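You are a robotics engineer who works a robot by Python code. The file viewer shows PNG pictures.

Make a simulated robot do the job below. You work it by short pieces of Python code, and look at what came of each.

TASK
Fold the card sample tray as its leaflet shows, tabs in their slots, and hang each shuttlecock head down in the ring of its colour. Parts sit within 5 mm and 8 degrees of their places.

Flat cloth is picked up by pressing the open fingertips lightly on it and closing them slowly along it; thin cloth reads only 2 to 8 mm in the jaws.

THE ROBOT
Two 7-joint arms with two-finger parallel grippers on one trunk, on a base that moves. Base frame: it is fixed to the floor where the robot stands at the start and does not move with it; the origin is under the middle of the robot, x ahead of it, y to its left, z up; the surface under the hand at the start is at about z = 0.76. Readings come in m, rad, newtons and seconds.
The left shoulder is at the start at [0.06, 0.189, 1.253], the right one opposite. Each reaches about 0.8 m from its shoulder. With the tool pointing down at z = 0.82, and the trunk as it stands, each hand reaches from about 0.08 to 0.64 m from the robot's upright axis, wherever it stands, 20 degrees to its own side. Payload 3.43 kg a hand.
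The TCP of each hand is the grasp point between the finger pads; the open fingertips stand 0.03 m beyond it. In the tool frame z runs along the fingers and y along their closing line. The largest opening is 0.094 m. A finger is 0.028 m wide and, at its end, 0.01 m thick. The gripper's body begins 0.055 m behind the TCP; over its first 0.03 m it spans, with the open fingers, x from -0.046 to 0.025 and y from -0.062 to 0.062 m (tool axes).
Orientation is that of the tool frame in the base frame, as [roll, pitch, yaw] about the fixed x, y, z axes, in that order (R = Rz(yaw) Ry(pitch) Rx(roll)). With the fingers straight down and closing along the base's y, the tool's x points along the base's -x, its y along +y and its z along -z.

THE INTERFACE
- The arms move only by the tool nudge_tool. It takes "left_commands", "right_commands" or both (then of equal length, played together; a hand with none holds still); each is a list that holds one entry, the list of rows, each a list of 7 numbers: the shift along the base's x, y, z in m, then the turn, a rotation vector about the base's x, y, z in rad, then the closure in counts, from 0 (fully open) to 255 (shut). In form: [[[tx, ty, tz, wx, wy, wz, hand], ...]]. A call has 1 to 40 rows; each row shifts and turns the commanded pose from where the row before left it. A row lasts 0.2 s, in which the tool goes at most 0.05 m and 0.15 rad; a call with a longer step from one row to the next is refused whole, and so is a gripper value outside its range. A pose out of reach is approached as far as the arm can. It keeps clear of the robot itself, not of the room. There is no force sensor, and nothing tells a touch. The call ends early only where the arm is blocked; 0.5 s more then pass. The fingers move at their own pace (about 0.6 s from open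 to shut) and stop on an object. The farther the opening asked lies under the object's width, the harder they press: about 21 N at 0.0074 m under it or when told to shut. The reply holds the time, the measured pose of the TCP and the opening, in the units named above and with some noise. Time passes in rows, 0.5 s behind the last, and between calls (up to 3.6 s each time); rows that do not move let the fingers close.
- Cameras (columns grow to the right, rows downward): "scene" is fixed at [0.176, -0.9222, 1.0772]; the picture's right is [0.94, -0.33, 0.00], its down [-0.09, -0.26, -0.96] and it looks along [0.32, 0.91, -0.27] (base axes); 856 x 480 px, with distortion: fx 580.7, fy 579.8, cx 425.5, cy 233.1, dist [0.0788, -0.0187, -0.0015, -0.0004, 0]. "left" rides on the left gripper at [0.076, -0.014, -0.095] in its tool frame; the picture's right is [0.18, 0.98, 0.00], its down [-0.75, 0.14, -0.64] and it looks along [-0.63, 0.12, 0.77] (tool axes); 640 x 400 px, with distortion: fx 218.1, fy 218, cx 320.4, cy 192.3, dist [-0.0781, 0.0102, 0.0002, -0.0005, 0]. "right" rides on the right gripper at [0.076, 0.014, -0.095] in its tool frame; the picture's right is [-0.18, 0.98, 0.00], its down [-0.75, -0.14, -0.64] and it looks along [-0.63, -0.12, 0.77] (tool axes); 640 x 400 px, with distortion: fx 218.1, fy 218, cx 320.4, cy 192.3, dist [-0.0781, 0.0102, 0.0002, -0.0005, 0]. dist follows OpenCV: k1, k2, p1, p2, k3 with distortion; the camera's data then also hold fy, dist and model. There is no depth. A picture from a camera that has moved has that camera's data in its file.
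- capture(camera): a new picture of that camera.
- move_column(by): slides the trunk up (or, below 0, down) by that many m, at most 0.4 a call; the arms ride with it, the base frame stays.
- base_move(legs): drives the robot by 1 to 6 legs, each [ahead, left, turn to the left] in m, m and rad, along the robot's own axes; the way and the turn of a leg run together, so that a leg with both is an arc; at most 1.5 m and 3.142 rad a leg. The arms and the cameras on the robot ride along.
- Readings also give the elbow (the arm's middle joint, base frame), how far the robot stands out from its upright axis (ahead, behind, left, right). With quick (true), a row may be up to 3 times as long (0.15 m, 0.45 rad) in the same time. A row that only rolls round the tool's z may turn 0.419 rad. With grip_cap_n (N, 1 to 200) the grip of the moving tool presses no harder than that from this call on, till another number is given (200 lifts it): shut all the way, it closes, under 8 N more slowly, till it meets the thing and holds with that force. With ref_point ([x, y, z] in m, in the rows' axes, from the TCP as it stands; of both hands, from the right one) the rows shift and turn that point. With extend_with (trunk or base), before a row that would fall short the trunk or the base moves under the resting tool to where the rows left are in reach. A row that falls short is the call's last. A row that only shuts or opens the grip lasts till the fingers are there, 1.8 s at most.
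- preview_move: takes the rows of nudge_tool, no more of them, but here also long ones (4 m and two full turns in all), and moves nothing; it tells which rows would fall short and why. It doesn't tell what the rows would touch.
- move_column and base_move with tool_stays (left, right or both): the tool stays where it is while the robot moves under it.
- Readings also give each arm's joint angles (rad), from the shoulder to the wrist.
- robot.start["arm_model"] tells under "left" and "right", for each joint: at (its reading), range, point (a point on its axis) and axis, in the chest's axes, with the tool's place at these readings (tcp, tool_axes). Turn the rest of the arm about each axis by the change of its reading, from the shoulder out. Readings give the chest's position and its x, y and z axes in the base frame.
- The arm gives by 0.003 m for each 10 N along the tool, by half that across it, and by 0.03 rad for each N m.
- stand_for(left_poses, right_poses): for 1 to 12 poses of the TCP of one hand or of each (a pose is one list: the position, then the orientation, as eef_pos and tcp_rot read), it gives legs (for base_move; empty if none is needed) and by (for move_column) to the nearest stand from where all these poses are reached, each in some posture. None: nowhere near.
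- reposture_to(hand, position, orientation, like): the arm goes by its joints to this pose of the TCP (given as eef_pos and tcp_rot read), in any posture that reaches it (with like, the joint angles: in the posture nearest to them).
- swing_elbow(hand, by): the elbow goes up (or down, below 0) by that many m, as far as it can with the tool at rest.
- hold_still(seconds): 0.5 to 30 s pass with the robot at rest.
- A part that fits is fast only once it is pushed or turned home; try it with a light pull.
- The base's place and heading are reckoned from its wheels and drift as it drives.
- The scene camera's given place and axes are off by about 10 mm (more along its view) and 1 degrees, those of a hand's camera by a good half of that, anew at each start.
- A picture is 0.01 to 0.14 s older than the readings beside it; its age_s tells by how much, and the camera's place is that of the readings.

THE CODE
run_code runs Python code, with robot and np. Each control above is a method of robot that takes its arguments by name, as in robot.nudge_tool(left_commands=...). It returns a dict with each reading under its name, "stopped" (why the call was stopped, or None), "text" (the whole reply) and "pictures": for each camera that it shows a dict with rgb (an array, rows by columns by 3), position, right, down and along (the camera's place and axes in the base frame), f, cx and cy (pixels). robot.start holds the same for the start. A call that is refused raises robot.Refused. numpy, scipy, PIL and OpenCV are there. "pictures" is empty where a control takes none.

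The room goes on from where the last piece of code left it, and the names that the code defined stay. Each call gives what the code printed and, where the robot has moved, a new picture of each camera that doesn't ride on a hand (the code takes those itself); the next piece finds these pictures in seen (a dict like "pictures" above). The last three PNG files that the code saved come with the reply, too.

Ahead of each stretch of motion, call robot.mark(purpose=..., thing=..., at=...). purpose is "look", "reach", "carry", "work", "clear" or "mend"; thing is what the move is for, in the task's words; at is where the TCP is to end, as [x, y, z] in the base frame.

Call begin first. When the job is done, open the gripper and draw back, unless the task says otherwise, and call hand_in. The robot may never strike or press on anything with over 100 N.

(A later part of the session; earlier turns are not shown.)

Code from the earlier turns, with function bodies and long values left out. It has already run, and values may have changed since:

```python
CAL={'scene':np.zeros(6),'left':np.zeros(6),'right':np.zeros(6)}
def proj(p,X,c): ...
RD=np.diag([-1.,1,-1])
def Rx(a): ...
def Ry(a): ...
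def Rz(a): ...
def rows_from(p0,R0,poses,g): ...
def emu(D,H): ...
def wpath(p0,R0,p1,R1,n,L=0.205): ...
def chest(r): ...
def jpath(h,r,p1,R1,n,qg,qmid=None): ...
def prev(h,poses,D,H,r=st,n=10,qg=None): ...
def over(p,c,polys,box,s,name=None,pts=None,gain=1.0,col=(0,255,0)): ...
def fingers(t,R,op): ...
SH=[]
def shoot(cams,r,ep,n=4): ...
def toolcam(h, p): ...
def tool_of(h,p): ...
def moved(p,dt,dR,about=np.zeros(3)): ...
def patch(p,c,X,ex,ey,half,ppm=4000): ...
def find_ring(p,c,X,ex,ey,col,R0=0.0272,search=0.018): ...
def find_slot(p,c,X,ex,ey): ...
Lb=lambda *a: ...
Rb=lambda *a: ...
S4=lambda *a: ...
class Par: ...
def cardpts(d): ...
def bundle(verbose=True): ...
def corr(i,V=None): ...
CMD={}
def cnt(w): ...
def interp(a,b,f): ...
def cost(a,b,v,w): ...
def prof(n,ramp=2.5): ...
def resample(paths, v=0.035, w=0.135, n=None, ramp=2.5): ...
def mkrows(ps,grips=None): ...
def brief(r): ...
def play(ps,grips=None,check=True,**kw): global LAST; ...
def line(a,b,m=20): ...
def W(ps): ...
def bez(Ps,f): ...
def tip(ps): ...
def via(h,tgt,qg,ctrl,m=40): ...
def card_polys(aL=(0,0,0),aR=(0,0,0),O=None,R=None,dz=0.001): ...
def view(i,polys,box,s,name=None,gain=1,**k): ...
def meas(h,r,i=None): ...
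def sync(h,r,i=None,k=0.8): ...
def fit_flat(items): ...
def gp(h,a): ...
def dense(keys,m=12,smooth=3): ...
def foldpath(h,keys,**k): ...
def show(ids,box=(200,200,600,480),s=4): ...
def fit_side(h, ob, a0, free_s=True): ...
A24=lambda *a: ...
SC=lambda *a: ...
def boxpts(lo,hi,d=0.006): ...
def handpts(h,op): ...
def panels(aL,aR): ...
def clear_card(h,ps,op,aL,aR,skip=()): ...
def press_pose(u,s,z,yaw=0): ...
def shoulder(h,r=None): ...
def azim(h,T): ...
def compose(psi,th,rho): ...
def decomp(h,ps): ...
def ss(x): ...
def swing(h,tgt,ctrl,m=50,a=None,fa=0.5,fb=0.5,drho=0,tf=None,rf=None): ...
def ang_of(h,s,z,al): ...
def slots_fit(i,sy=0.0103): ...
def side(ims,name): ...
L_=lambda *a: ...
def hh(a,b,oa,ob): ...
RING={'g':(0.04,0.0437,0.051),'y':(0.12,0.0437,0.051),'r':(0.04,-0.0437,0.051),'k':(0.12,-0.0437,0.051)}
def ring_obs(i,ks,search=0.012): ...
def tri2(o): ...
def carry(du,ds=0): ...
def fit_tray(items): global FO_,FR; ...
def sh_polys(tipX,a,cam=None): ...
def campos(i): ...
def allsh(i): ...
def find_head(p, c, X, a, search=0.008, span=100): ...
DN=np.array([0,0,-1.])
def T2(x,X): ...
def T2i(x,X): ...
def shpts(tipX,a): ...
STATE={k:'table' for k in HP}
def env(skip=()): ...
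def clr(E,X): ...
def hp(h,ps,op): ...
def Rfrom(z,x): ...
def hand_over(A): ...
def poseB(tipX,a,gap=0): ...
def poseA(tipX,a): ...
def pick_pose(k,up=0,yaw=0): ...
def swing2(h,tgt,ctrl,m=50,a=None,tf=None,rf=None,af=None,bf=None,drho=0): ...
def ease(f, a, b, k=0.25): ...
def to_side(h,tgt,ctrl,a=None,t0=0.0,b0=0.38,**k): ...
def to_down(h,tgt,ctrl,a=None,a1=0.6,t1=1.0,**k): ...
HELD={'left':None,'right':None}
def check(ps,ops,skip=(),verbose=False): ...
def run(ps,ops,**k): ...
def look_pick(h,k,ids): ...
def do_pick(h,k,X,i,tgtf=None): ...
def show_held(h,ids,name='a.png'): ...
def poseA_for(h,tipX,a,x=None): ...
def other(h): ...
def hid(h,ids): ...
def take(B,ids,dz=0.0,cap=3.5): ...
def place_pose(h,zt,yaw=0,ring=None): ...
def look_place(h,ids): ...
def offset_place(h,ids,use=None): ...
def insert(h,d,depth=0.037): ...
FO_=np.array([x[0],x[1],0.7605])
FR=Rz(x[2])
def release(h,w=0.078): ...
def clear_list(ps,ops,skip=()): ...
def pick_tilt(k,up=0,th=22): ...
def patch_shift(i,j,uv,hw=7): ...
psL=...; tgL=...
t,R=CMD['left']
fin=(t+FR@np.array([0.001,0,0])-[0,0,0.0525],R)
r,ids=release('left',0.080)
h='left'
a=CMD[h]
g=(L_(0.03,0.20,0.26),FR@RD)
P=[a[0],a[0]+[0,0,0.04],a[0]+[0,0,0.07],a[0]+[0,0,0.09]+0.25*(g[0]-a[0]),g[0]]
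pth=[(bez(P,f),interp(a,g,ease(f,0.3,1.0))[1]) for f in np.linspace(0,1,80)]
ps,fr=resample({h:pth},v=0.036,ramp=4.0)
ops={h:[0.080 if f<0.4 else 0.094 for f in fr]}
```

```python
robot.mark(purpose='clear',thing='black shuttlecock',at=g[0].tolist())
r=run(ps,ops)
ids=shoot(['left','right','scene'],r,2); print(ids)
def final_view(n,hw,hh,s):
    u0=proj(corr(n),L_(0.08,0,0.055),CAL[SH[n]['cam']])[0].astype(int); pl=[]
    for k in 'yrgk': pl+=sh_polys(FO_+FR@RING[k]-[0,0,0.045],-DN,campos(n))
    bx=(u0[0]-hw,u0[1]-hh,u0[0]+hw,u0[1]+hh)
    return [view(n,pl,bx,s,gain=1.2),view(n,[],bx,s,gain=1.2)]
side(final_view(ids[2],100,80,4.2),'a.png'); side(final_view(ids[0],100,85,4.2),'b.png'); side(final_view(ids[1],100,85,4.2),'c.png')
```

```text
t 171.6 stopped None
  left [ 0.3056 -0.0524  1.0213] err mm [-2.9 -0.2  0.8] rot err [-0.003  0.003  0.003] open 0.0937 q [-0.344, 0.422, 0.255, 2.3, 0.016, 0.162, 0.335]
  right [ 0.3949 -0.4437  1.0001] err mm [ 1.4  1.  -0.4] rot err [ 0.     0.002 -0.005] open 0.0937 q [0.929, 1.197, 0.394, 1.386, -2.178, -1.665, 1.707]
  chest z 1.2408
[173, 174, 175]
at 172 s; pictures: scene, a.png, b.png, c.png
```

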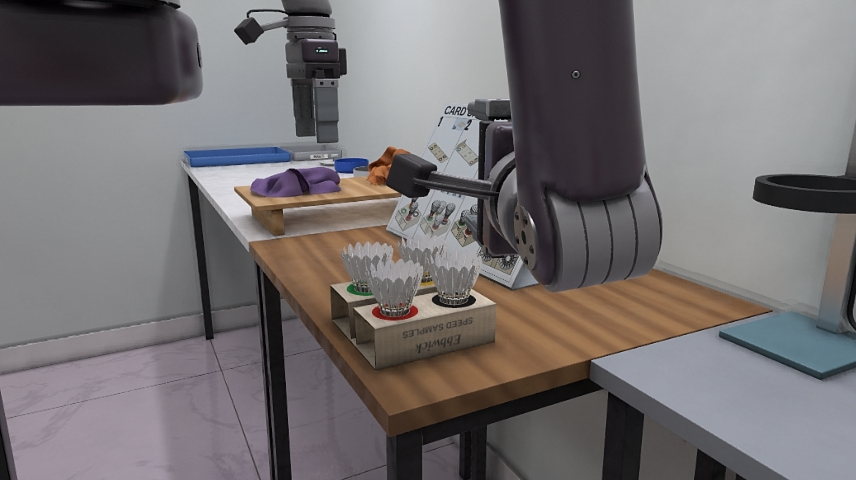

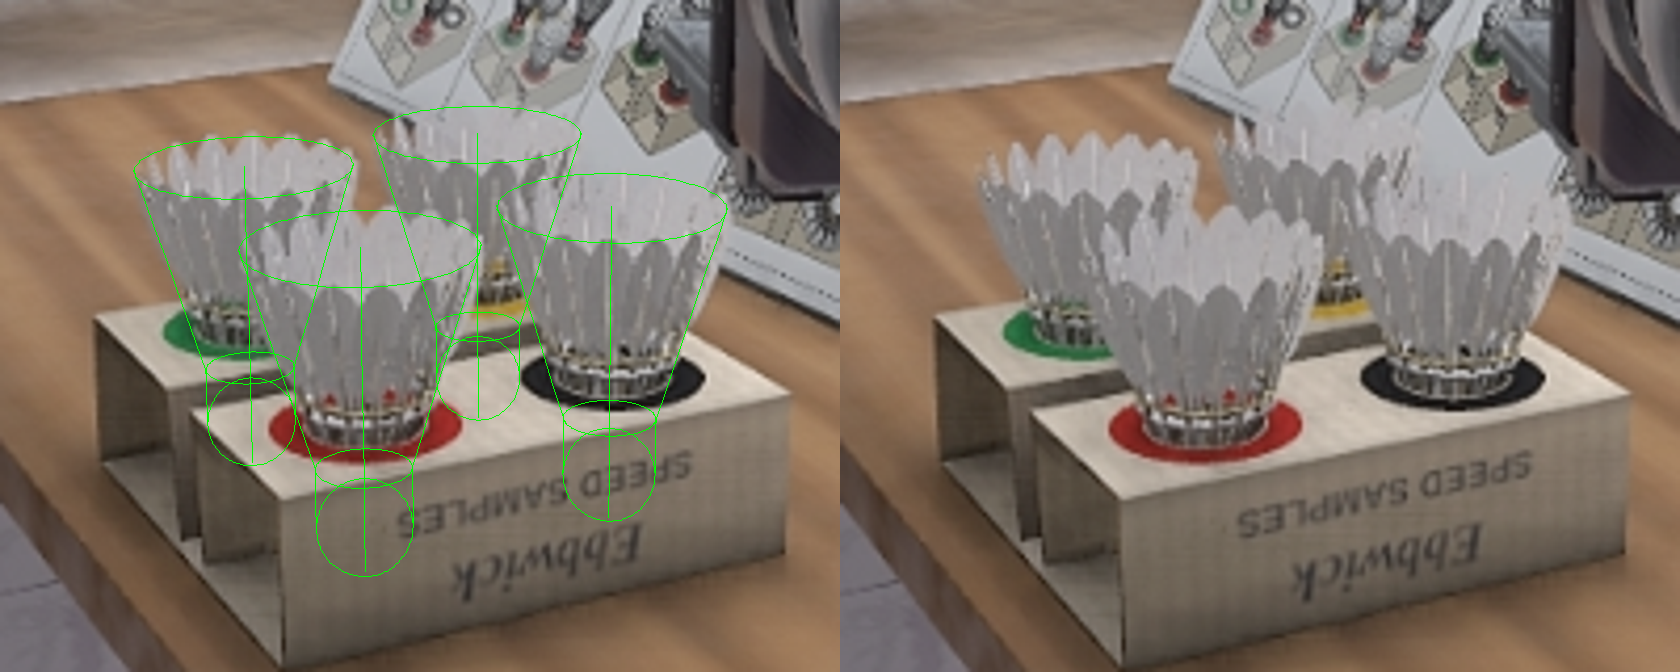

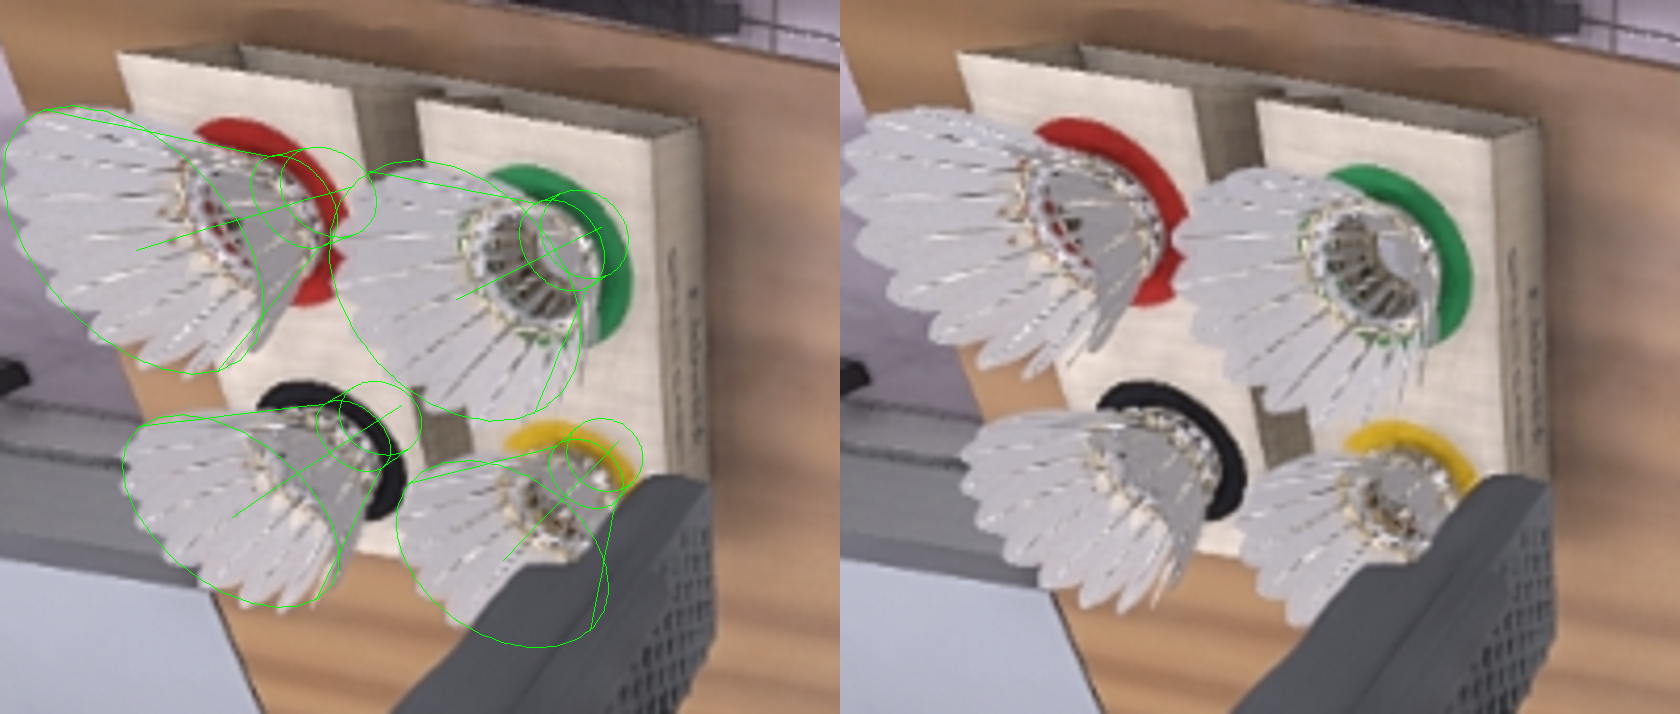

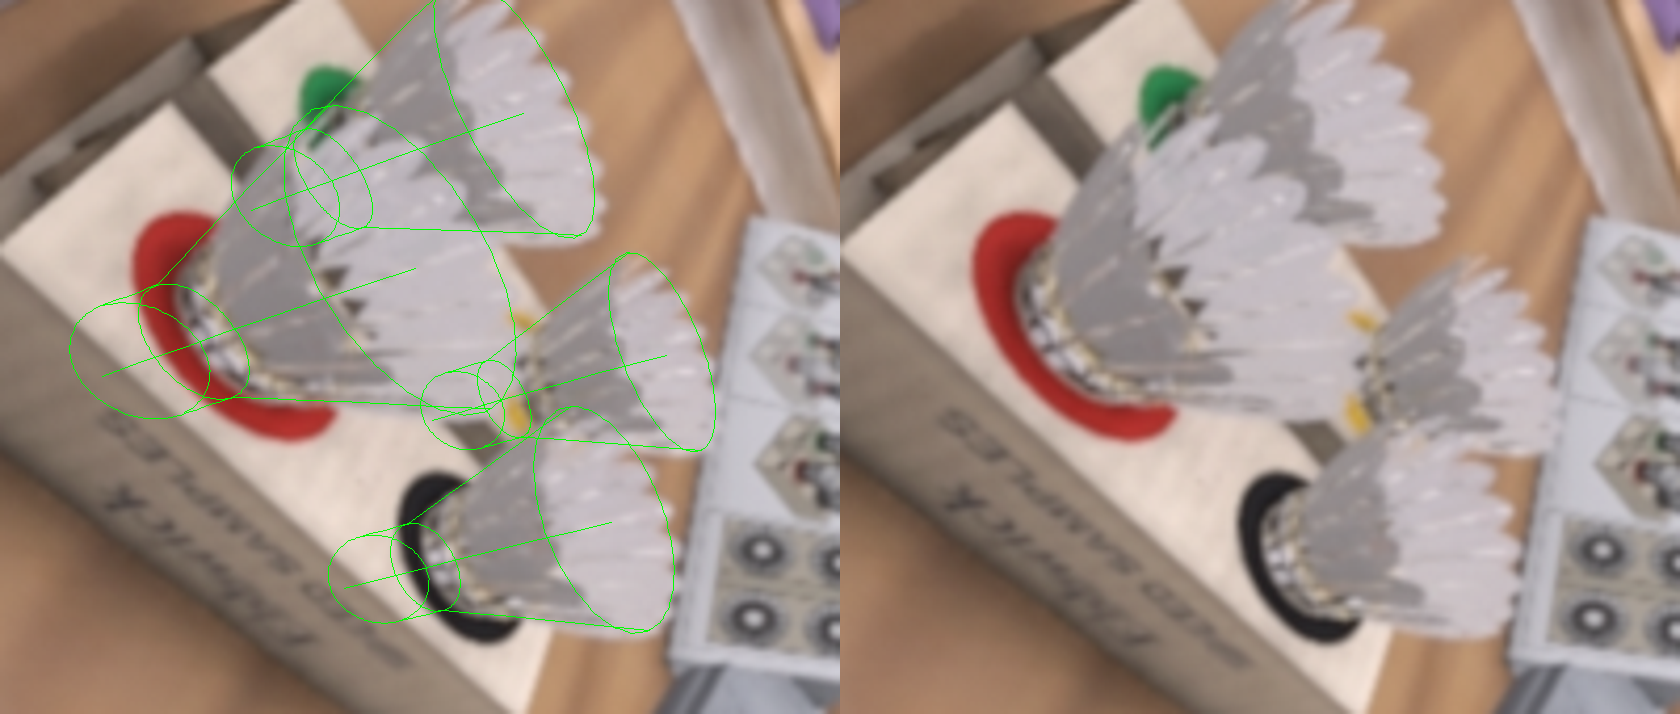

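```python
n=ids[2]; pl=[]
for sg in (1,-1):
    for u in (0,0.16): pl.append([L_(u,0,0),L_(u,sg*0.079,0),L_(u,sg*0.079,0.051),L_(u,sg*0.008,0.051),L_(u,sg*0.008,0)])
    for s_,z_ in ((0.079,0),(0.079,0.051),(0.008,0.051)): pl.append([L_(0,sg*s_,z_),L_(0.16,sg*s_,z_)])
bx=(320,270,420,380)
side([view(n,pl,bx,7,gain=1.5),view(n,[],bx,7,gain=1.5)],'a.png')
first=[i for i,s in enumerate(SH) if s['cam']=='scene'][0]
side([view(first,[],(0,0,856,480),1.0),view(n,[],(0,0,856,480),1.0)],'b.png')
for uv in [(392,228),(440,130),(250,155),(280,180),(780,185),(760,335)]: print(uv,patch_shift(first,n,uv))
```

```text
(392, 228) [-0.04  0.17]
(440, 130) [ 0.05 -0.08]
(250, 155) [0.01 0.01]
(280, 180) [-0.38  0.29]
(780, 185) [0.07 0.01]
(760, 335) [0. 0.]
at 172 s; pictures: a.png, b.png
```

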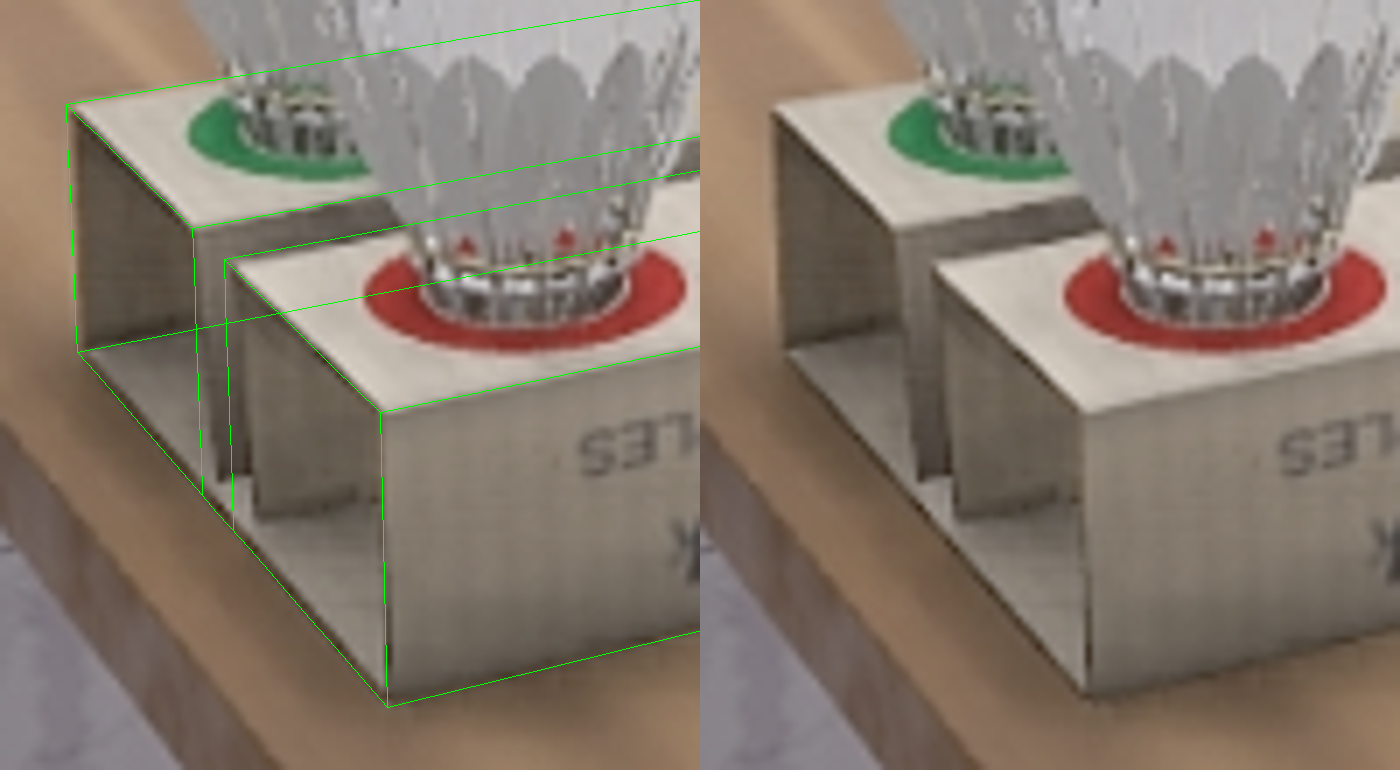

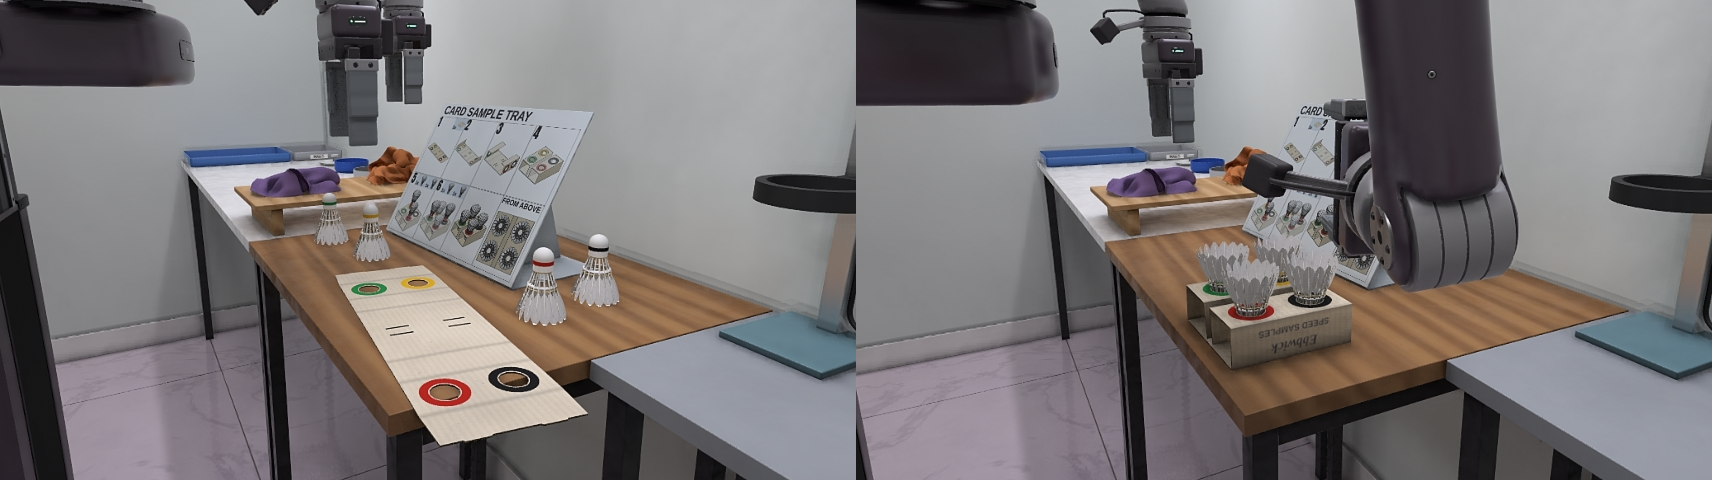

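Request:
hand_in()

```text
Handed in.
```

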